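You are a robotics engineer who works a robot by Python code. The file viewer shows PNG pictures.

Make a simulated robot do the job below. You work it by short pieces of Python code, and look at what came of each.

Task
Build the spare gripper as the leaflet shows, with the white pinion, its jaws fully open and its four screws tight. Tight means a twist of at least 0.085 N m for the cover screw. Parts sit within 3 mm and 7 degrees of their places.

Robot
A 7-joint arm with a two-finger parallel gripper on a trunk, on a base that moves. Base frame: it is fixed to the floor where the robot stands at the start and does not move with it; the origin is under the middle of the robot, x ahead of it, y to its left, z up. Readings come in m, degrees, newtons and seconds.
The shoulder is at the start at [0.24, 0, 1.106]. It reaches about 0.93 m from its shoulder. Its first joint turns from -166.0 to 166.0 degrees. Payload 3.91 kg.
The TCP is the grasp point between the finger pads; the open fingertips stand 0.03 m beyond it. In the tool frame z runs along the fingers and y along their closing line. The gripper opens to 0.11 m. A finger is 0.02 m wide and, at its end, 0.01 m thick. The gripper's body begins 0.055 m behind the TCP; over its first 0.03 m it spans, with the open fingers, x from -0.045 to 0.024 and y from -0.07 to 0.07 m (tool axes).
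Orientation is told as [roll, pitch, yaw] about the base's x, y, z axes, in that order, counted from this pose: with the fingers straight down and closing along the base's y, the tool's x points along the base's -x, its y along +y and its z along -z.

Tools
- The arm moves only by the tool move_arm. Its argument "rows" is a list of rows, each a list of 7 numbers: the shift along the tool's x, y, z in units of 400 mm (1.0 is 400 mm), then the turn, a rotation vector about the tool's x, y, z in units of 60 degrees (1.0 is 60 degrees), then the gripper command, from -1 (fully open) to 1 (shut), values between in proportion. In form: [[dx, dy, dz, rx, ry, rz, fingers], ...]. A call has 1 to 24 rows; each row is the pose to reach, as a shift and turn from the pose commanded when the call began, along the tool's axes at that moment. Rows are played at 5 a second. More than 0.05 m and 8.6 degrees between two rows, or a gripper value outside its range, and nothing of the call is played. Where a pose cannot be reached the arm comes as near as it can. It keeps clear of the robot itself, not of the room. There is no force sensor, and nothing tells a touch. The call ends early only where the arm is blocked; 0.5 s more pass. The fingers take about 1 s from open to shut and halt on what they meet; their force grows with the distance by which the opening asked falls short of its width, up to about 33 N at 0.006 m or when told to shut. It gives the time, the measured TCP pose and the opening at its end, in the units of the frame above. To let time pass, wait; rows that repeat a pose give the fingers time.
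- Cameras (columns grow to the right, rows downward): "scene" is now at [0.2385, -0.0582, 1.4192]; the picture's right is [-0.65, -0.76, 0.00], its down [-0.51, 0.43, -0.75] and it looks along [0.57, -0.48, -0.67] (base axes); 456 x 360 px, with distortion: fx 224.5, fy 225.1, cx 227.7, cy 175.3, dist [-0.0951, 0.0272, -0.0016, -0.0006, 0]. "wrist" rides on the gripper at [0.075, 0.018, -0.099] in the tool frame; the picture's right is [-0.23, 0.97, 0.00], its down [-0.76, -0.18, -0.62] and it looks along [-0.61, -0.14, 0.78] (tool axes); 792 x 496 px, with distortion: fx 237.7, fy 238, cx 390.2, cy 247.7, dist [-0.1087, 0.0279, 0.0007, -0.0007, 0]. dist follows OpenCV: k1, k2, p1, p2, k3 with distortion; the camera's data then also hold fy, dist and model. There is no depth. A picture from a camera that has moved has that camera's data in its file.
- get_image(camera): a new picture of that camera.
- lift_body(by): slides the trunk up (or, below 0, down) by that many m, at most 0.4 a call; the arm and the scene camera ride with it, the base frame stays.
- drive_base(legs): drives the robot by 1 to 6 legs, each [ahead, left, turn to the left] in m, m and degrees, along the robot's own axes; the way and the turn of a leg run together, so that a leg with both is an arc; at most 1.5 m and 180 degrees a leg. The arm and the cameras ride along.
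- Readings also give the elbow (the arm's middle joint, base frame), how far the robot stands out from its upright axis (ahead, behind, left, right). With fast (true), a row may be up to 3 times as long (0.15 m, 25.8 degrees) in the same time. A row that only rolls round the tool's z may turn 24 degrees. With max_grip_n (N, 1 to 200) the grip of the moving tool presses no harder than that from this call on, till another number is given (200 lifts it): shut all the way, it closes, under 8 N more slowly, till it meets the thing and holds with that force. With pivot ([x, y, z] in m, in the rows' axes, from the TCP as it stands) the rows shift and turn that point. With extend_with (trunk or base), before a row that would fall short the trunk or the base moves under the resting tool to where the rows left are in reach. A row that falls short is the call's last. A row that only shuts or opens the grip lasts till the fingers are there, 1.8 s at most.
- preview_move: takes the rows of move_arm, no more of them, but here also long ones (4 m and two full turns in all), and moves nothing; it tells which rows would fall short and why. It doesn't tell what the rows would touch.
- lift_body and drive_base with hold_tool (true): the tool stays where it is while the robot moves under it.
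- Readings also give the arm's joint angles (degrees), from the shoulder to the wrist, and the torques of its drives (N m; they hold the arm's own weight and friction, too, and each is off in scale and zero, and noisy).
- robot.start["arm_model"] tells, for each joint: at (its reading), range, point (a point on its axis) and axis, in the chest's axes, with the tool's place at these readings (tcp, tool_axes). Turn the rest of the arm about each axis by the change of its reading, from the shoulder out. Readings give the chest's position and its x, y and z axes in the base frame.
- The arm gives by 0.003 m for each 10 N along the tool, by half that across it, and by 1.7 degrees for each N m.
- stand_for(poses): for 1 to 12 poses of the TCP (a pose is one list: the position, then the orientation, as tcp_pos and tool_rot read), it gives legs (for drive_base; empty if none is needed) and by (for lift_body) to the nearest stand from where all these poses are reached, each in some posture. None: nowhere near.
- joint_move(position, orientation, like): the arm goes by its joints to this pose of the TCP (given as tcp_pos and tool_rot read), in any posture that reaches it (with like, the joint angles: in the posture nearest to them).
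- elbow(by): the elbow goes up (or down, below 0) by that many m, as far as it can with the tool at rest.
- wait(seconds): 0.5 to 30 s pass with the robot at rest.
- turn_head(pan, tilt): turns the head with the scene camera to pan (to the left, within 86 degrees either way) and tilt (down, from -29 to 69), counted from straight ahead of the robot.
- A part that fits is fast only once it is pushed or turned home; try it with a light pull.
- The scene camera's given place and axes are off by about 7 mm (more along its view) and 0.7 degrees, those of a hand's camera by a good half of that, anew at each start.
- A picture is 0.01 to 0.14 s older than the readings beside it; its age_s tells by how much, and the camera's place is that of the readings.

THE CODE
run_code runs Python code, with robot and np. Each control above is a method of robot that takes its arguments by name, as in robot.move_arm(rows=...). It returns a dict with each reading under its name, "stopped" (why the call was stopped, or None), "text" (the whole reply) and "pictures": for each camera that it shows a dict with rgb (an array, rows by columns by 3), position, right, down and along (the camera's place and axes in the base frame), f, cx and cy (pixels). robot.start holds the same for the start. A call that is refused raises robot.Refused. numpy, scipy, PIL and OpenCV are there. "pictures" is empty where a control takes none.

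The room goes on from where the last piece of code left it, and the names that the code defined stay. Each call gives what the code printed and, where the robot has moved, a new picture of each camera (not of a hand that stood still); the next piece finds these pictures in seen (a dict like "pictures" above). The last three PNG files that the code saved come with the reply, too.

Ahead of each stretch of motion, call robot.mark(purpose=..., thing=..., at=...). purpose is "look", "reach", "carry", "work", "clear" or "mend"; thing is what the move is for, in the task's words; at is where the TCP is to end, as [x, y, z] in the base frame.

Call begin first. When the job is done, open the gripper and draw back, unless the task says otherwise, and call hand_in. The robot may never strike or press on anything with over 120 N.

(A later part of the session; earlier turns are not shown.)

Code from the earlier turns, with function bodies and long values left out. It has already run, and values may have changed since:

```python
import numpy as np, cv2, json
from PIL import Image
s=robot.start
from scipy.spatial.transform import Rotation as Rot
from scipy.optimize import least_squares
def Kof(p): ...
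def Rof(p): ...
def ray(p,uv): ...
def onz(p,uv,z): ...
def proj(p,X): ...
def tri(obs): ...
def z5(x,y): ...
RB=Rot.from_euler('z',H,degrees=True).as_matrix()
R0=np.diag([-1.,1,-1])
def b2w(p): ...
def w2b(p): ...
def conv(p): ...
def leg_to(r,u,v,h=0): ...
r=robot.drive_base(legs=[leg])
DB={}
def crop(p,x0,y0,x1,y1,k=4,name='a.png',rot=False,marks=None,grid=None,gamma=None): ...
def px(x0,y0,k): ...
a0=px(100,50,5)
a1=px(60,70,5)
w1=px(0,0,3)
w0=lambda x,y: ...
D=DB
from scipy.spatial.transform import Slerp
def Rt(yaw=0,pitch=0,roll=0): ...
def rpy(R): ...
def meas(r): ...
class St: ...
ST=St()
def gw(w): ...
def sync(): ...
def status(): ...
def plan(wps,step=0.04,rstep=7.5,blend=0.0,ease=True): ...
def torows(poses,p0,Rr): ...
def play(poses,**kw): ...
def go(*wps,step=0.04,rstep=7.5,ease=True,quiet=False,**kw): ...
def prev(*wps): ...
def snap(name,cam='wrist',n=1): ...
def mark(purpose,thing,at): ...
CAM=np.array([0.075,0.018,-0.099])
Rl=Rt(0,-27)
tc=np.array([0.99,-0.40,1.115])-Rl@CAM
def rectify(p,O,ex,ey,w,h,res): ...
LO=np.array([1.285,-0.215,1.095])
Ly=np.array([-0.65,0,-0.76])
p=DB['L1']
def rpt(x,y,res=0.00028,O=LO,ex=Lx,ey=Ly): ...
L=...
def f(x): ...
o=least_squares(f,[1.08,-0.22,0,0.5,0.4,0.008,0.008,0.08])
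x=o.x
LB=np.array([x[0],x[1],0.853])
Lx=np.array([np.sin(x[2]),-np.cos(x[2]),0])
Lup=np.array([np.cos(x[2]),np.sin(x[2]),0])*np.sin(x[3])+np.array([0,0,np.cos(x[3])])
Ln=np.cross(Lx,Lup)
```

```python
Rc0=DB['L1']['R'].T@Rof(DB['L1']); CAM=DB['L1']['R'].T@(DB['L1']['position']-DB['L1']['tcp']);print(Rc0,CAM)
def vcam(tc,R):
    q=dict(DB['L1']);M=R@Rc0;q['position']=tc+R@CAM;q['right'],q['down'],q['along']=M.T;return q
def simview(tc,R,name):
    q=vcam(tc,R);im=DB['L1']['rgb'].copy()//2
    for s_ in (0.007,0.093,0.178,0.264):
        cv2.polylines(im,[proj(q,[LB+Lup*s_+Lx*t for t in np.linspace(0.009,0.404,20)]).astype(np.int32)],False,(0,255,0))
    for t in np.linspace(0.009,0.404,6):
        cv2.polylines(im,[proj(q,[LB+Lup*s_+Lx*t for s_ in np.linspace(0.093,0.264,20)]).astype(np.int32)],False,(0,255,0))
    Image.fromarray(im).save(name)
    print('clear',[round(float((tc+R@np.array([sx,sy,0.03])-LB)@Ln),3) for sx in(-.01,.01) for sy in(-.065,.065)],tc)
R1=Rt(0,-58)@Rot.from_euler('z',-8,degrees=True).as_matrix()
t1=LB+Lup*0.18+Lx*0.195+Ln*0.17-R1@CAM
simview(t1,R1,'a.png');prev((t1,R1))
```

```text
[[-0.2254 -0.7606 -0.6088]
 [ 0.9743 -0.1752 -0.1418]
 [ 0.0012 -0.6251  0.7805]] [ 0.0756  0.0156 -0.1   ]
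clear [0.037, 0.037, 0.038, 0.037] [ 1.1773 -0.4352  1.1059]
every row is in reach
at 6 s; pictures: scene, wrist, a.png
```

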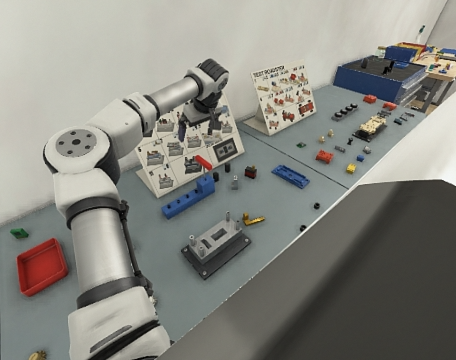

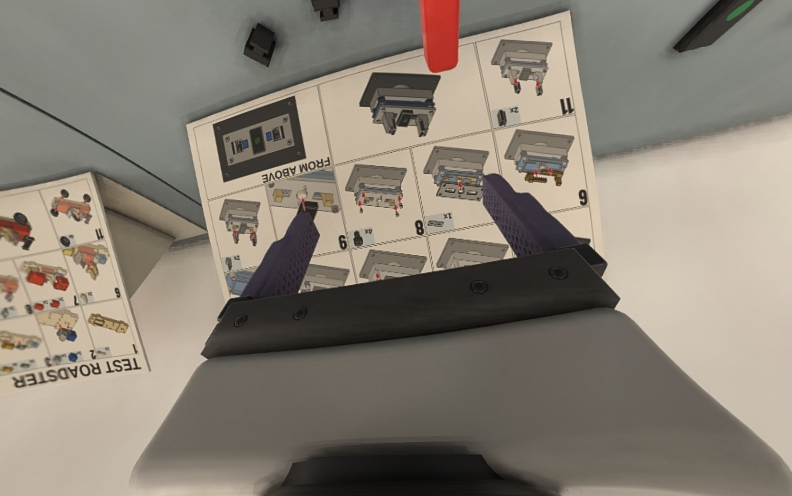

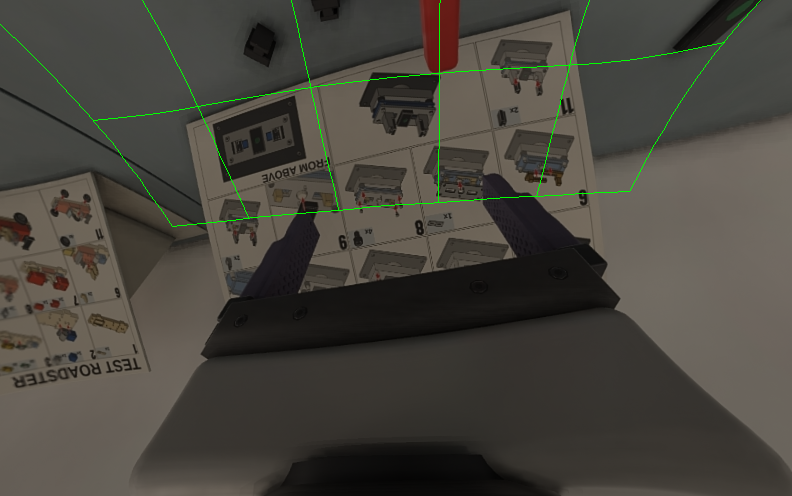

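```python
R2=Rt(0,-42)@Rot.from_euler('z',-6,degrees=True).as_matrix()
t2=LB+Lup*0.145+Lx*0.18+Ln*0.19-R2@CAM
mark('look','leaflet',t1)
go((t2,R2));p=snap('L2',n=4)
go((t1,R1));p=snap('L3',n=4)
Image.fromarray(rectify(DB['L2'],LB+Lup*0.19,Lx,-Lup,0.42,0.14,0.00022)).save('a.png')
Image.fromarray(rectify(DB['L3'],LB+Lup*0.275,Lx,-Lup,0.25,0.14,0.00015)).save('b.png')
Image.fromarray(rectify(DB['L3'],LB+Lup*0.275+Lx*0.17,Lx,-Lup,0.25,0.14,0.00015)).save('c.png')
```

```text
t 6.9 tcp [ 1.14   -0.4243  1.0524] rpy [ -5.4  -41.7    8.05] w 0.1098 err_mm [-0.8 -1.1  2.2] rot [-0.02  0.02 -0.02] stop None
   q [5.0, 107.6, 98.3, 73.7, 112.3, 79.3, 92.0] tau [-0.24, 18.03, -8.77, -1.63, 0.73, -0.01, -0.05] elbow [ 0.89 -0.08  1.21]
t 8.3 tcp [ 1.1766 -0.4347  1.1076] rpy [-12.5  -57.    14.75] w 0.1098 err_mm [-0.7  0.5  1.7] rot [-0.    0.12 -0.06] stop None
   q [7.6, 111.0, 102.2, 70.8, 124.0, 75.3, 86.5] tau [-0.65, 17.75, -8.1, -1.96, 0.89, -0.02, 0.0] elbow [ 0.88  -0.093  1.228]
at 8 s; pictures: scene, wrist, a.png, b.png, c.png
```

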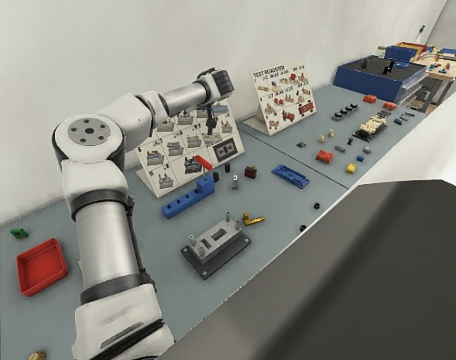

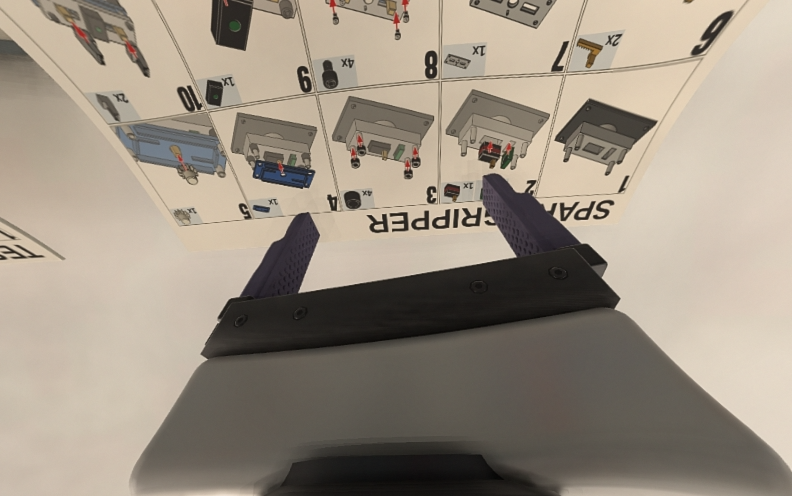

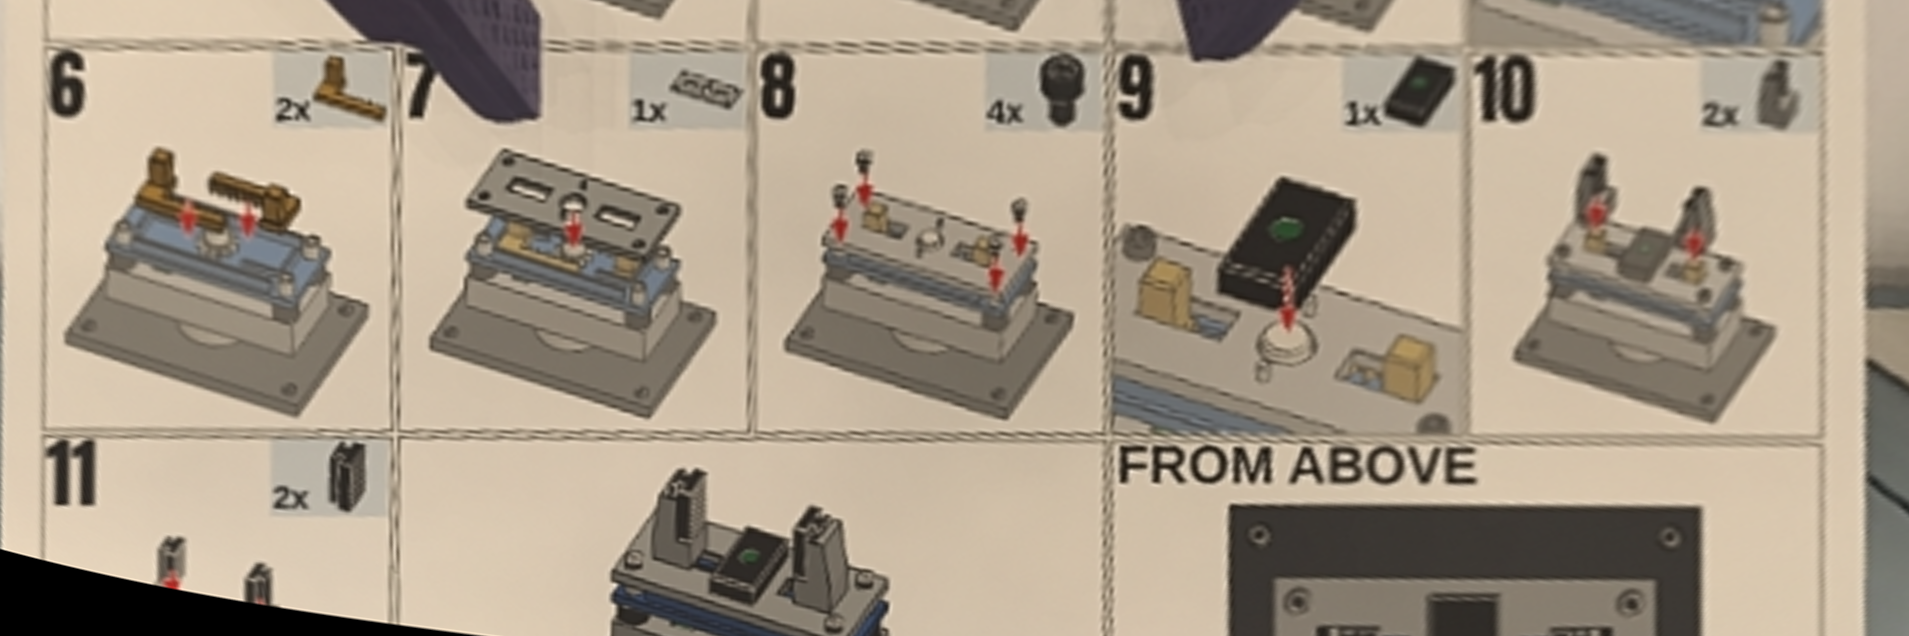

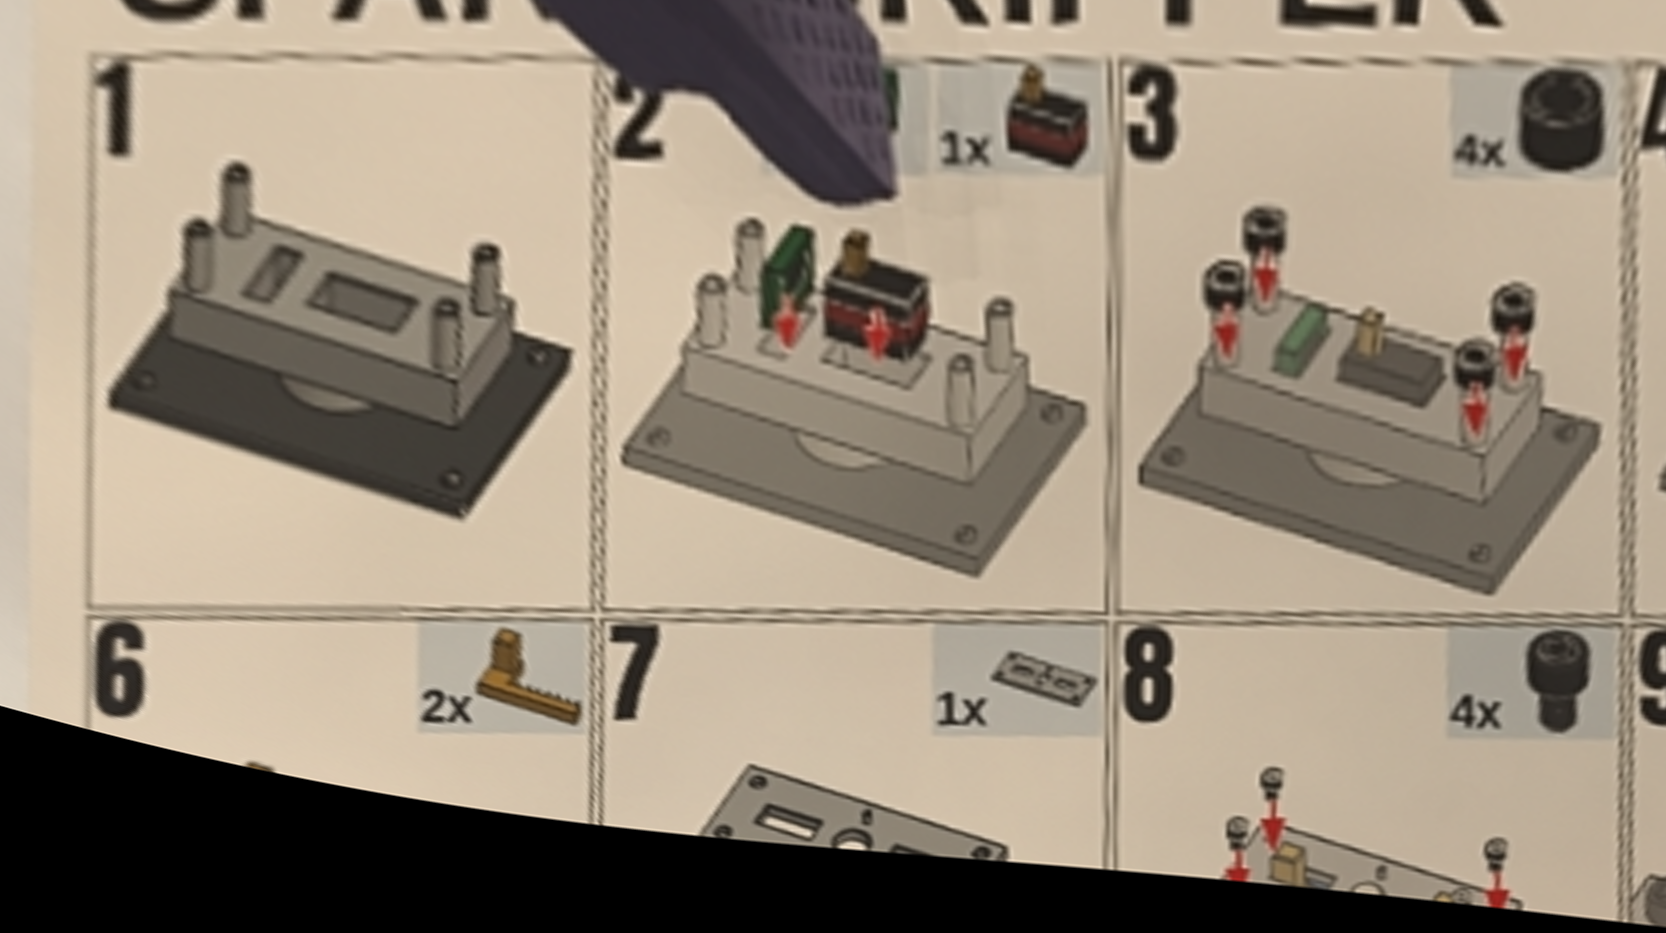

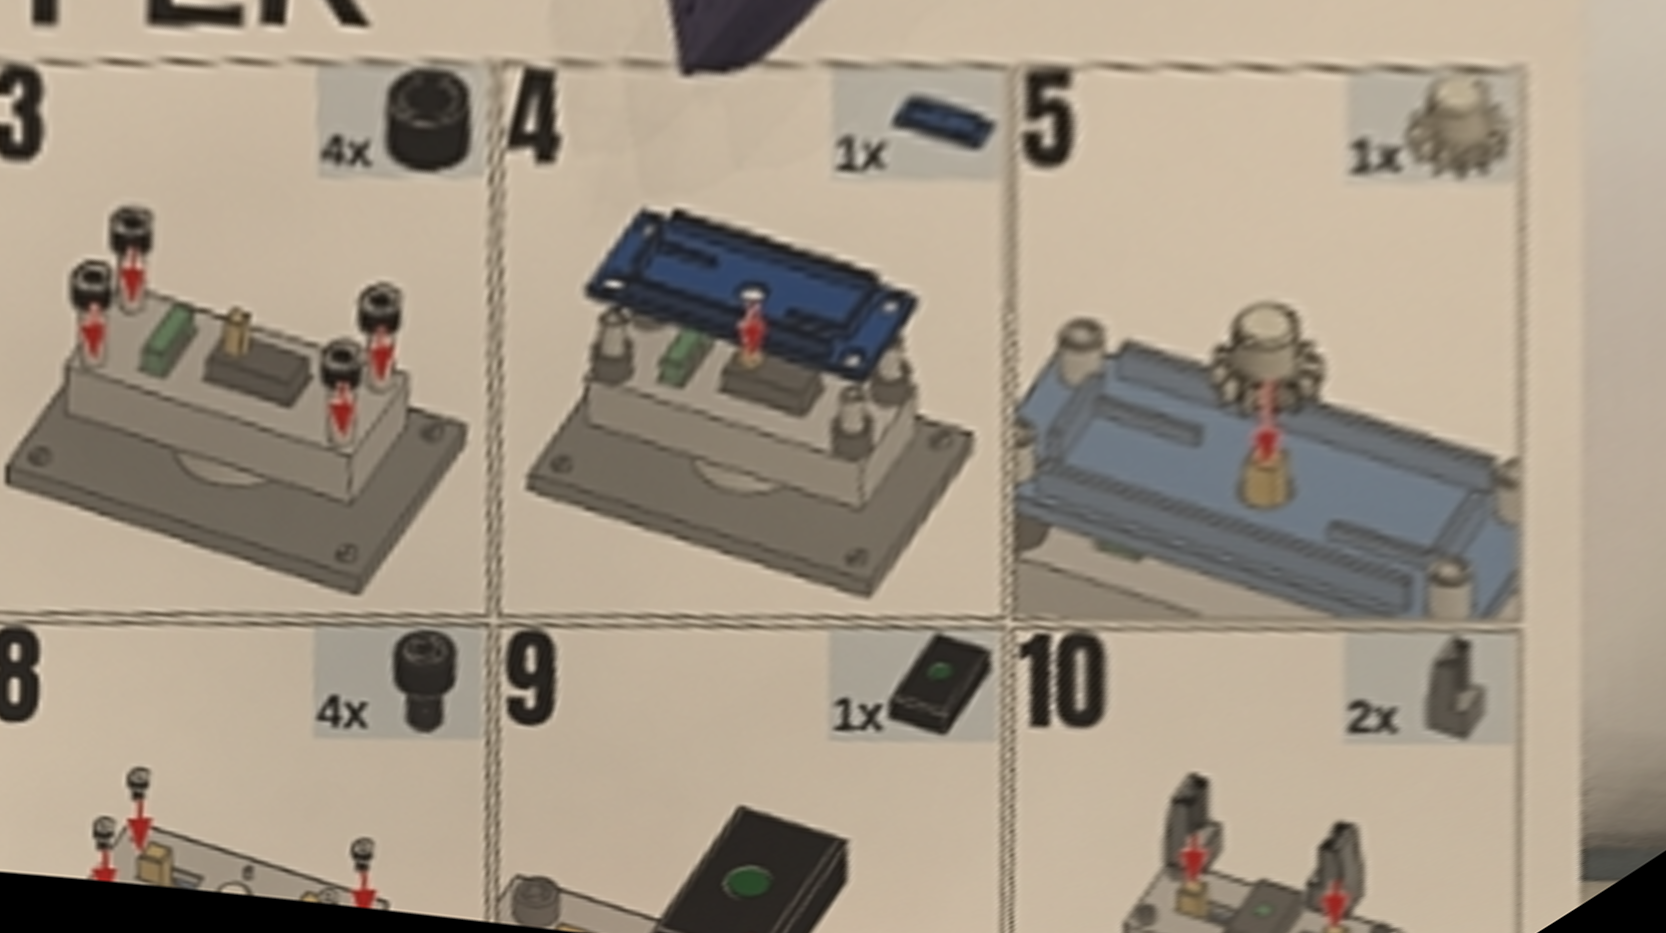

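```python
def panel(p,c0,c1,row,res=0.00008):
    return rectify(DB[p],LB+Lup*(0.264-0.0857*row)+Lx*(0.009+0.0791*c0),Lx,-Lup,0.0791*(c1-c0),0.0857,res)
def sharp(im,s=6,a=0.8): return np.clip(im+a*(im.astype(float)-cv2.GaussianBlur(im,(0,0),s)),0,255).astype(np.uint8)
def gam(im,g): return (255*(im/255.)**g).astype(np.uint8)
Image.fromarray(gam(np.hstack([panel('L3',1,2,0,0.0001),panel('L2',0,1,1,0.0001)]),0.7)).save('a.png')
Image.fromarray(gam(np.hstack([panel('L2',4,5,1,0.0001),panel('L1',0,1,2,0.0001)]),0.7)).save('b.png')
Image.fromarray(gam(np.hstack([panel('L1',1.5,2.5,2,0.0001),panel('L1',3.3,4.7,2,0.0001)]),0.7)).save('c.png')
```

```text
at 8 s; pictures: a.png, b.png, c.png
```

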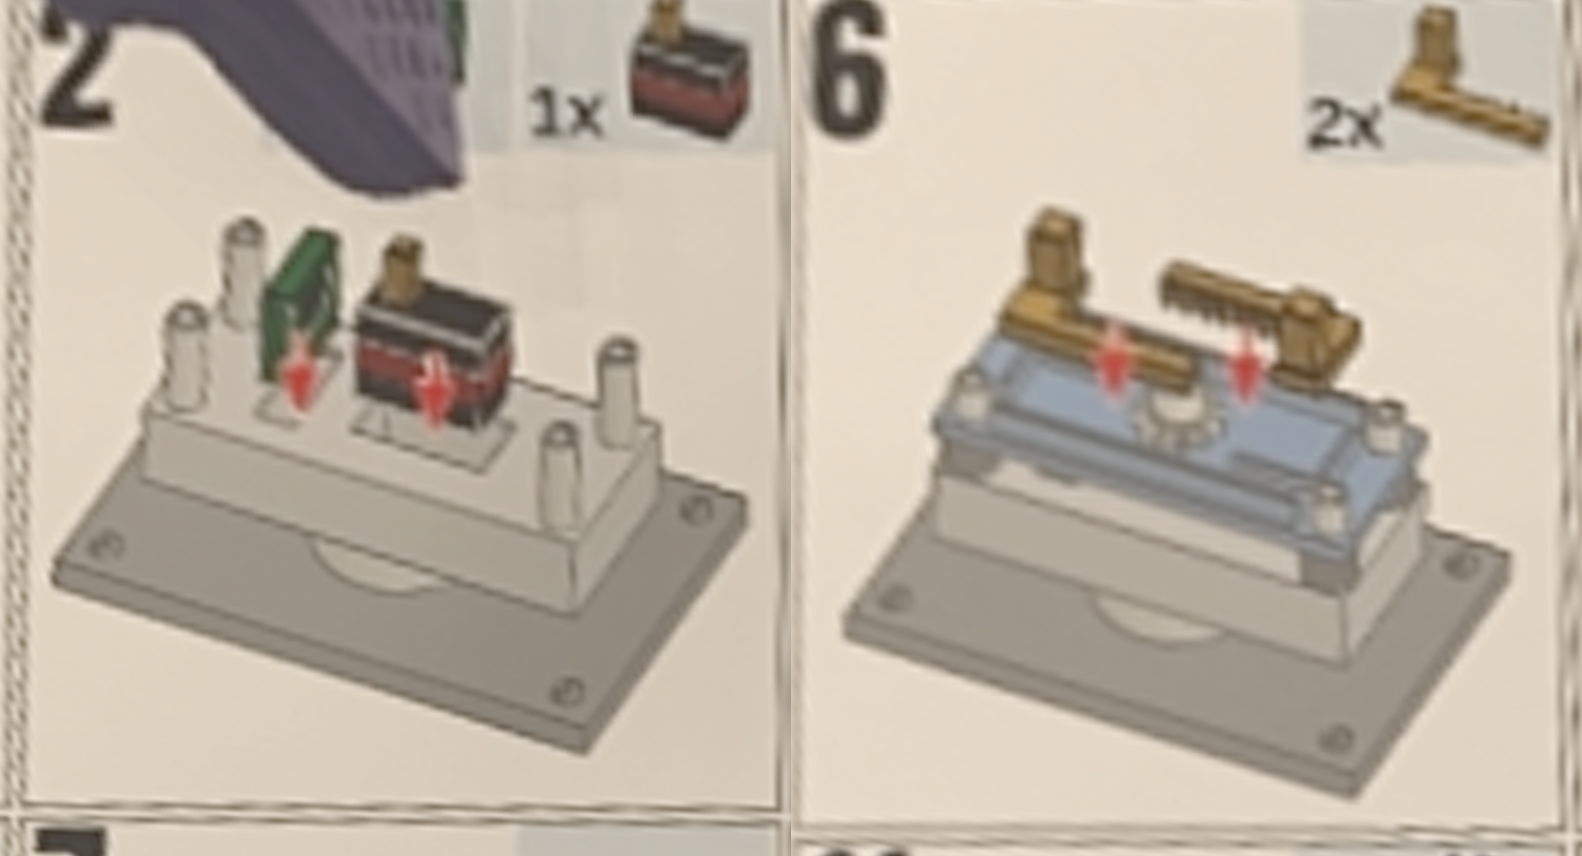

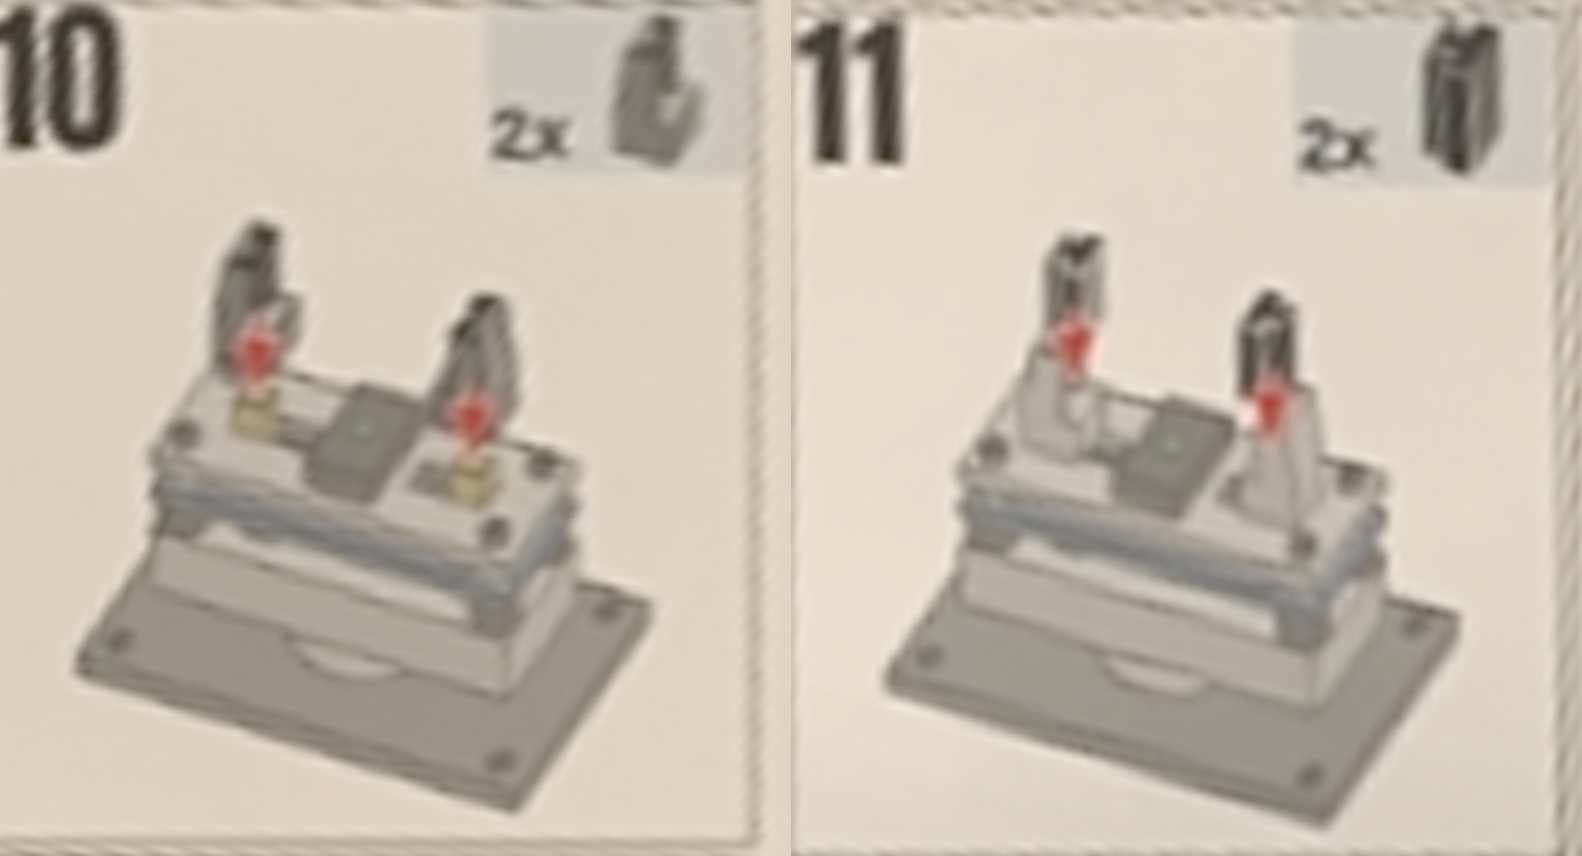

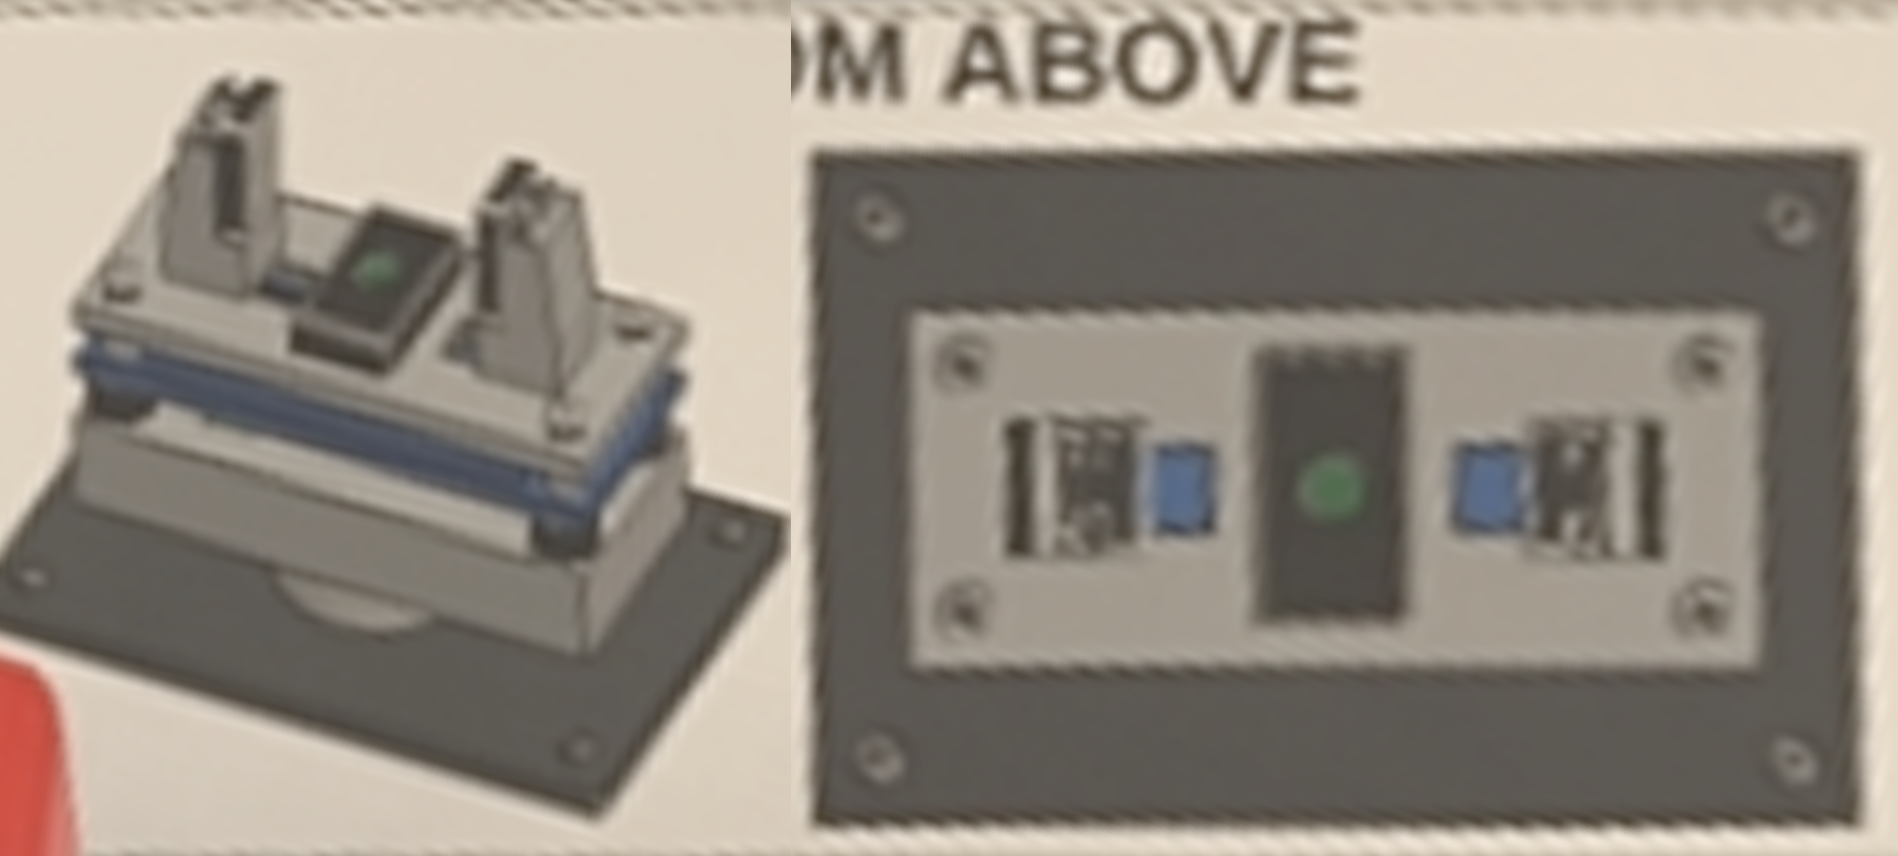

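```python
for k in ('L1','L2','L3'):
    p=DB[k];print(k,p['R'].T@(p['position']-p['tcp']),np.degrees(Rot.from_matrix(Rc0.T@p['R'].T@Rof(p)).as_rotvec()),p['age_s'])
for k in range(3):
    q=robot.get_image(camera='wrist');print(q.get('tcp_pos'),q['pictures']['wrist']['position'],q.get('joint torques'),q.get('joint angles'),q.get('clock'),np.abs(q['pictures']['wrist']['rgb'].astype(int)-DB['L3']['rgb']).mean())
print(q['text'])
AM=s['arm_model']
def fk_chest(q):
    Rr=np.eye(3);t=np.zeros(3);pts=[]
    for i in range(7):
        a=np.array(AM['axis'][i]);a=a/np.linalg.norm(a);c=np.array(AM['point'][i]);pts.append(Rr@c+t)
        M=Rot.from_rotvec(a*np.radians(q[i]-AM['at'][i])).as_matrix()
        t=t+Rr@(c-M@c);Rr=Rr@M
    return Rr@np.array(AM['tcp'])+t,Rr@np.array(AM['tool_axes']).T,pts
def fk(r):
    C=np.array(r['chest axes']).T;pc,Rc,_=fk_chest(r['joint angles'])
    return w2b(np.array(r['chest position'])+C@pc),RB.T@C@Rc
print(fk(ST.r)[0],meas(ST.r)[0],ST.p);print(ST.r['text'])
```

```text
L1 [ 0.0756  0.0156 -0.1   ] [ 0.  0. -0.] 0.031
L2 [ 0.0755  0.0169 -0.1   ] [ 0.1966 -0.1166  0.2055] 0.045
L3 [ 0.0755  0.0152 -0.0994] [ 0.1192 -0.1294  0.0988] 0.024
None [ 0.816  -0.7905  1.0953] None None None 1.4256552419354838
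None [ 0.816  -0.7905  1.0953] None None None 0.6893964850114044
None [ 0.816  -0.7905  1.0953] None None None 6.617940154230477
taken
[ 1.1767 -0.4362  1.108 ] [ 1.1766 -0.4347  1.1076] [ 1.1773 -0.4352  1.1059]
clock: 8.3
tcp_pos: [0.9303, -0.8414, 1.1076]
tool_rot: [-12.5, -57.0, -7.1]
grip_width: 0.1098
joint angles: [7.6, 111.0, 102.2, 70.8, 124.0, 75.3, 86.5]
joint torques: [-0.65, 17.75, -8.1, -1.96, 0.89, -0.02, 0.0]
elbow: [0.7825, -0.4142, 1.2278]
joints allow a turn about the tool's z of: [90.0, -280.0]
trunk travel left (down, up): [-0.621, 0.062]
robot x, y, heading: [0.2823, -0.1302, -22.0]
stands out: [0.902, 0.34, 0.34, 0.491]
chest position: [0.4112, -0.1821, 1.1053]
chest axes: [[0.9279, -0.3728, 0.0], [0.3728, 0.9279, 0.0], [0.0, 0.0, 1.0]]
head pan, tilt: [-40.3, 41.7]
at 8 s; pictures: none, as the robot has not moved
```

```python
res=0.0004
rect={k:rectify(DB[k],LB+Lup*0.29,Lx,-Lup,0.41,0.29,res) for k in('L1','L2','L3')}
gm=np.zeros((496,792),np.uint8)
cv2.fillPoly(gm,[np.array([(120,496),(190,350),(215,295),(280,225),(300,205),(326,215),(312,284),(505,250),(475,200),(478,168),(505,168),(545,200),(582,238),(612,250),(628,305),(792,460),(792,496)])],255)
GM=gm
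val={k:rectify({**DB[k],'rgb':np.dstack([255-gm]*3)},LB+Lup*0.29,Lx,-Lup,0.41,0.29,res)[...,0]>250 for k in rect}
g={k:cv2.GaussianBlur(cv2.cvtColor(rect[k],cv2.COLOR_RGB2GRAY).astype(np.float32),(0,0),1.5) for k in rect}
def match(A,B,x,y,h=22,sr=14):
    T=A[y-h:y+h+1,x-h:x+h+1];S=B[y-h-sr:y+h+1+sr,x-h-sr:x+h+1+sr]
    c=cv2.matchTemplate(S,T,cv2.TM_CCOEFF_NORMED);j,i=np.unravel_index(c.argmax(),c.shape)
    if not(0<i<2*sr and 0<j<2*sr) or c.max()<0.93: return None
    gx=(c[j,i+1]-c[j,i-1])/2;gy=(c[j+1,i]-c[j-1,i])/2
    Hh=np.array([[c[j,i+1]-2*c[j,i]+c[j,i-1],(c[j+1,i+1]-c[j+1,i-1]-c[j-1,i+1]+c[j-1,i-1])/4],[0,c[j+1,i]-2*c[j,i]+c[j-1,i]]]);Hh[1,0]=Hh[0,1]
    if np.linalg.eigvalsh(-Hh).min()<0.003: return None
    d=-np.linalg.solve(Hh,[gx,gy]);return x+i-sr+d[0],y+j-sr+d[1]
M=[]
for a,b in(('L2','L1'),('L2','L3')):
    for y in range(40,685,15):
        for x in range(40,985,15):
            if val[a][y-25:y+25,x-25:x+25].all() and val[b][y-36:y+36,x-36:x+36].all() and g[a][y-22:y+22,x-22:x+22].std()>12:
                m=match(g[a],g[b],x,y)
                if m: M.append((a,b,proj(DB[a],LB+Lup*(0.29-y*res)+Lx*x*res)[0],proj(DB[b],LB+Lup*(0.29-m[1]*res)+Lx*m[0]*res)[0]))
print(len(M),sum(m[1]=='L1' for m in M))
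def setpose(p,pos,M_):
    q=dict(p);q['position']=pos;q['right'],q['down'],q['along']=M_.T;return q
def pert(p,d): return setpose(p,p['position']+d[:3],Rot.from_rotvec(d[3:6]).as_matrix()@Rof(p))
da=np.array([ray(DB['L2'],m[2])[1] for m in M]);o2=DB['L2']['position'];ub=np.array([m[3] for m in M]);is1=np.array([m[1]=='L1' for m in M])
def f(x):
    n=Ln+x[12]*Lx+x[13]*Lup;P0=LB+Lx*.2+Lup*.15+Ln*x[14]
    X=o2+da*(((P0-o2)@n)/(da@n))[:,None]
    return np.concatenate([(proj(pert(DB['L1'],x[:6]),X[is1])-ub[is1]).ravel(),(proj(pert(DB['L3'],x[6:12]),X[~is1])-ub[~is1]).ravel(),x[:3]*100,x[6:9]*100])
o=least_squares(f,np.zeros(15),loss='soft_l1',f_scale=0.2);x=o.x
print('rms',np.sqrt(np.mean(o.fun**2)),'d1',x[:3]*1e3,np.degrees(x[3:6]),'d3',x[6:9]*1e3,np.degrees(x[9:12]),x[12:])
for k,d in(('L1',x[:6]),('L2',np.zeros(6)),('L3',x[6:12])):
    q=pert(DB[k],d);Rv=Rof(q)@Rc0.T;tv=q['position']-Rv@np.array([0.0756,0.0155,-0.0998])
    print(k,'vis-meas',(tv-DB[k]['tcp'])*1e3,np.degrees(Rot.from_matrix(Rv@DB[k]['R'].T).as_rotvec()),'vis-cmd',(tv-DB[k]['cmd'][0])*1e3,np.degrees(Rot.from_matrix(Rv@DB[k]['cmd'][1].T).as_rotvec()))
```

```text
937 664
rms 0.10560870943915496 d1 [1.0367 0.1483 2.1208] [ 0.3516  0.0019 -0.053 ] d3 [-1.6644  0.2795  0.5642] [-0.1249  0.1488 -0.0541] [-0.0026  0.0041 -0.0106]
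L1 vis-meas [0.981  0.5076 2.1749] [ 0.3516  0.0019 -0.053 ] vis-cmd [ 1.0181 -0.5267 -0.3647] [0.1731 0.1011 0.1067]
L2 vis-meas [-0.2972  1.2155 -0.3411] [ 0.2017  0.1901 -0.1327] vis-cmd [-1.1134  0.1009  1.8251] [ 0.182   0.2056 -0.1482]
L3 vis-meas [-1.1839 -0.3233 -0.1637] [-0.0062  0.2706 -0.1628] vis-cmd [-1.8585  0.1801  1.4889] [-0.0069  0.3929 -0.2192]
at 8 s; pictures: none, as the robot has not moved
```

```python
mark('look','green board',ST.p)
r=robot.turn_head(pan=-8,tilt=48);ST.r=r
p=snap('S2','scene')
crop(p,60,40,340,280,5,'a.png',grid=20)
```

```text
at 10 s; pictures: scene, wrist, a.png
```

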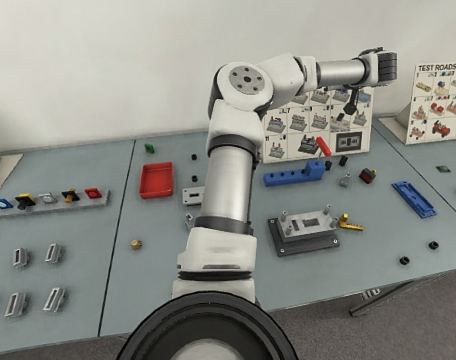

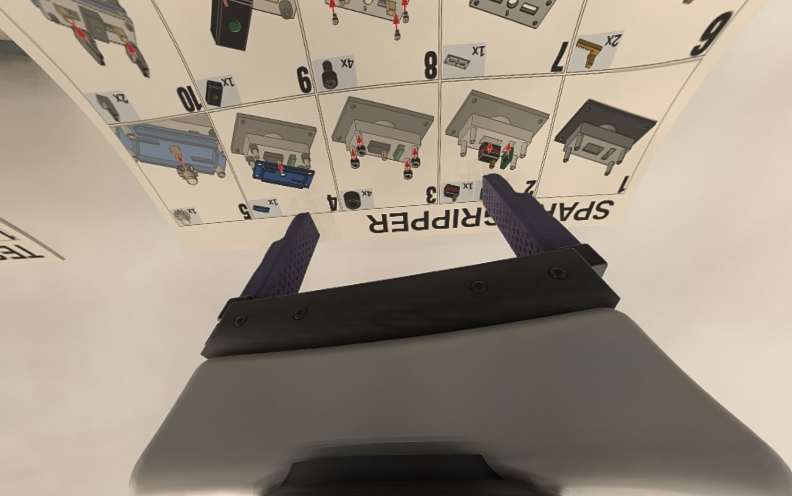

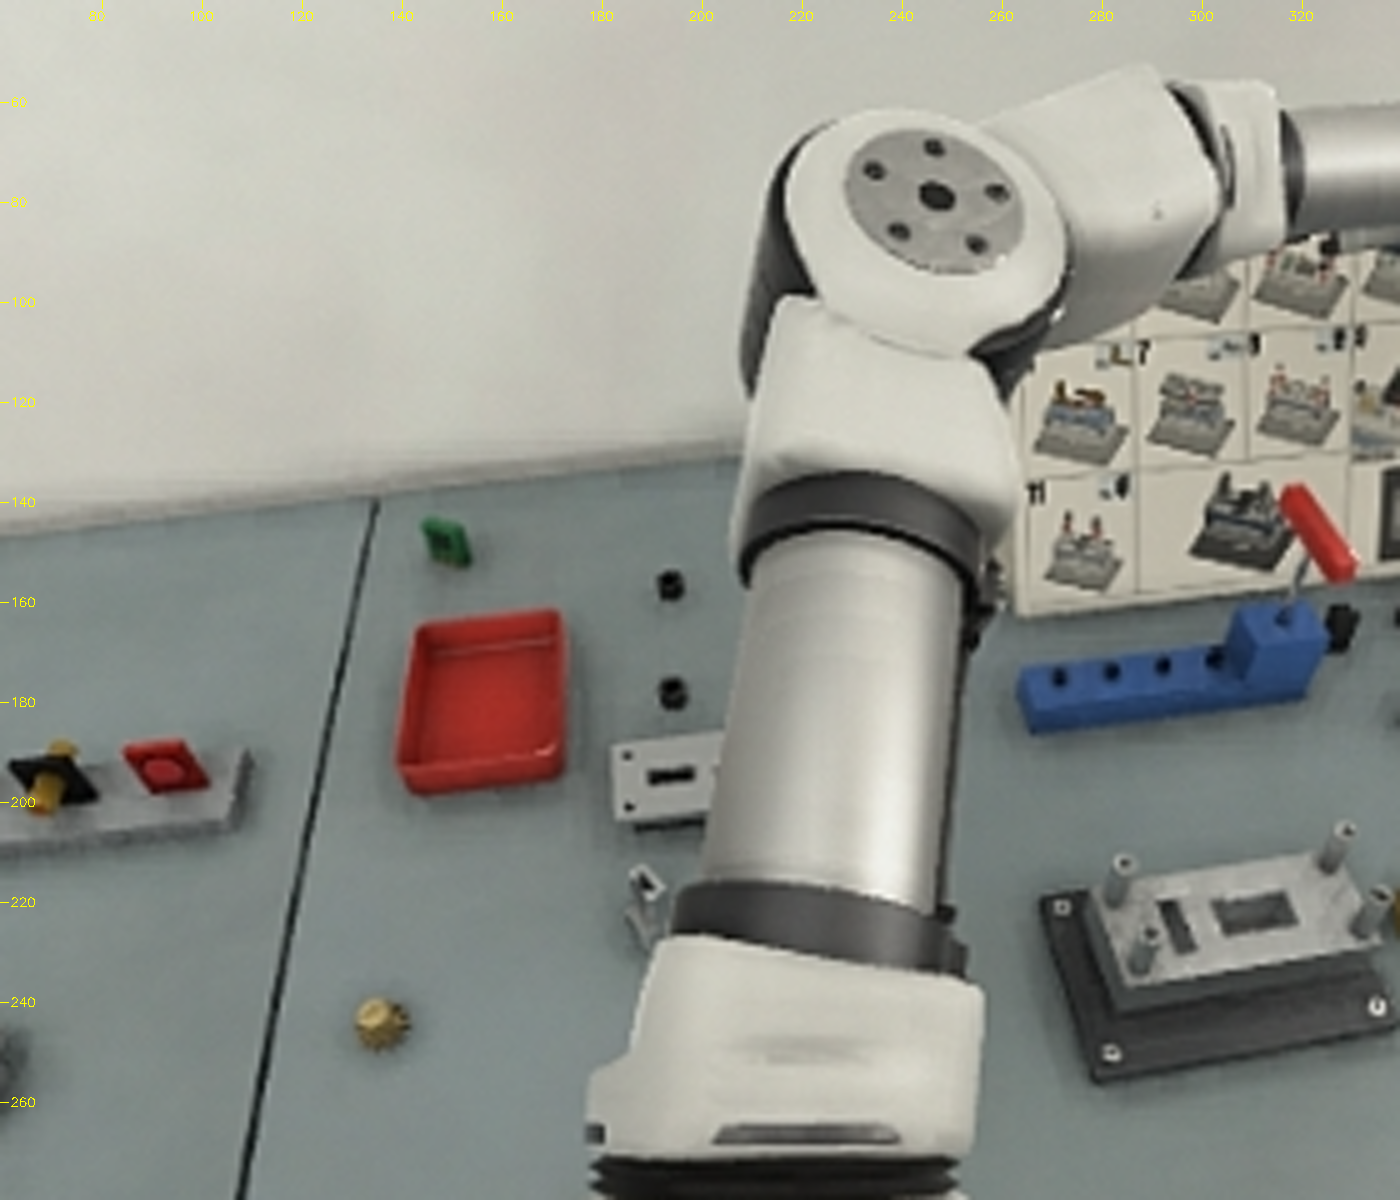

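```python
a2=px(60,40,5)
for z in (0.845,):
  for n,v in dict(top1=(426,523),top2=(462,533)).items(): print(n,onz(DB['S2'],a2(*v),z+0.028))
  for n,v in dict(bot1=(431,557),bot2=(468,567),back=(377,500),trayFL=(413,795),trayBR=(563,640),sp1=(670,588),sp2=(673,696)).items(): print(n,onz(DB['S2'],a2(*v),z))
print(tri([(DB['S2'],a2(446,543)),(DB['S0'],a0(165,444))]))
print(tri([(DB['S2'],a2(670,585)),(DB['S0'],a0(348,458))]))
print(tri([(DB['S2'],a2(1111,1053)),(DB['W1'],w1(662,382)),(DB['S1'],a1(724,1014))]))
crop(DB['S2'],135,135,165,160,30,'a.png')
```

```text
top1 [1.237  0.1906 0.873 ]
top2 [1.2213 0.1624 0.873 ]
bot1 [1.2309 0.1936 0.845 ]
bot2 [1.2152 0.1642 0.845 ]
back [1.3075 0.2453 0.845 ]
trayFL [1.0054 0.1818 0.845 ]
trayBR [1.1282 0.0906 0.845 ]
sp1 [1.1704 0.0139 0.845 ]
sp2 [1.0653 0.0159 0.845 ]
(array([1.2316, 0.1787, 0.856 ]), [array([0.2, 0.1]), array([-0.2, -0.1])])
(array([1.1885, 0.0144, 0.8311]), [array([0.1, 0. ]), array([-0.1, -0. ])])
(array([ 0.7788, -0.1945,  0.8595]), [array([-1.1, -0.4]), array([-0.5,  0. ]), array([ 1. , -0.1])])
at 10 s; pictures: a.png
```

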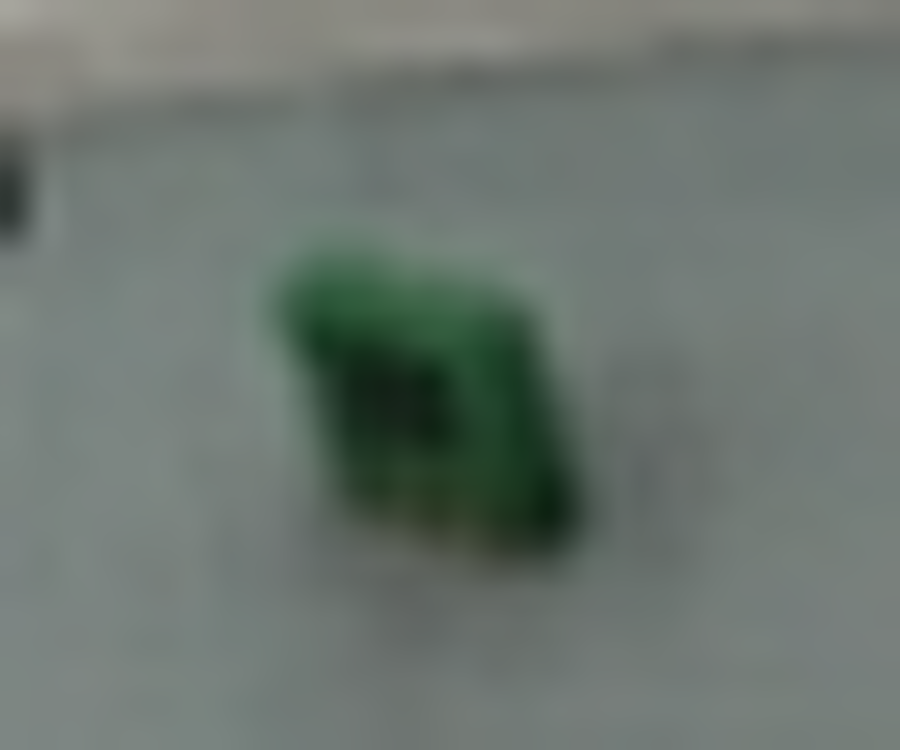

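```python
mark('reach','green board',[1.19,0.19,0.96])
go(([1.10,-0.36,1.10],Rt(0,-35)),([1.06,-0.17,1.02],Rt(-8,-10)));snap('A1')
go(([1.12,0.04,0.98],Rt(-20,-8)));snap('A2')
go(([1.19,0.19,0.95],Rt(-30,-8)),([1.195,0.19,0.94],None,gw(0.06)));snap('A3')
for k,n in(('A1','a'),('A2','b')): crop(DB[k],60,0,732,320,2.3,n+'.png',grid=20)
```

```text
t 12.1 tcp [ 1.0597 -0.17    1.0207] rpy [ -0.3  -10.    -7.95] w 0.1098 err_mm [-0.3 -0.   0.7] rot [-0.29  0.04 -0.  ] stop None
   q [-34.5, 102.2, 82.5, 101.2, 85.1, 89.6, 120.3] tau [0.27, 14.6, -9.51, -1.42, 0.26, 0.0, -0.04] elbow [0.858 0.158 1.184]
t 14.0 tcp [1.1193 0.0406 0.9795] rpy [ -0.3   -8.1  -20.35] w 0.1098 err_mm [-0.7  0.6 -0.5] rot [-0.31  0.01 -0.39] stop None
   q [-53.0, 95.9, 84.3, 91.3, 86.2, 87.8, 161.3] tau [-0.07, 15.76, -10.15, 0.03, 0.2, -0.09, -0.03] elbow [0.794 0.25  1.144]
STOPPED: clock: 14.9
tcp_pos: [1.0952, -0.3439, 0.9709]
tool_rot: [-0.3, -7.9, -45.1]
grip_width: 0.1098
joint angles: [-53.2, 91.7, 82.4, 83.8, 89.8, 89.7, 172.5]
joint torques: [-0.26, 16.74, -9.65, 0.4, 0.24, -0.15, 0.03]
elbow: [0.8277, -0.0629, 1.1228]
out of reach, approached as far as the arm can: row 3 (row 3: joint 7 at its end (1 is at the shoulder); short by 0.035 m and 2.0 degrees)
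joints allow a turn about the tool's z of: [0.0, -340.0]
trunk travel left (down, up): [-0.621, 0.062]
robot x, y, heading: [0.2823, -0.1303, -22.0]
stands out: [0.873, 0.34, 0.34, 0.34]
chest position: [0.4121, -0.1801, 1.1093]
chest axes: [[0.9279, -0.3729, 0.0001], [0.3729, 0.9279, 0.0002], [-0.0002, -0.0001, 1.0]]
head pan, tilt: [-7.9, 48.0]
t 14.9 tcp [1.1445 0.0884 0.9709] rpy [ -0.3   -7.9  -23.25] w 0.1098 err_mm [0. 0. 0.] rot [0. 0. 0.] stop None
   q [-53.2, 91.7, 82.4, 83.8, 89.8, 89.7, 172.5] tau [-0.26, 16.74, -9.65, 0.4, 0.24, -0.15, 0.03] elbow [0.792 0.25  1.123]
at 15 s; pictures: scene, wrist, a.png, b.png
```

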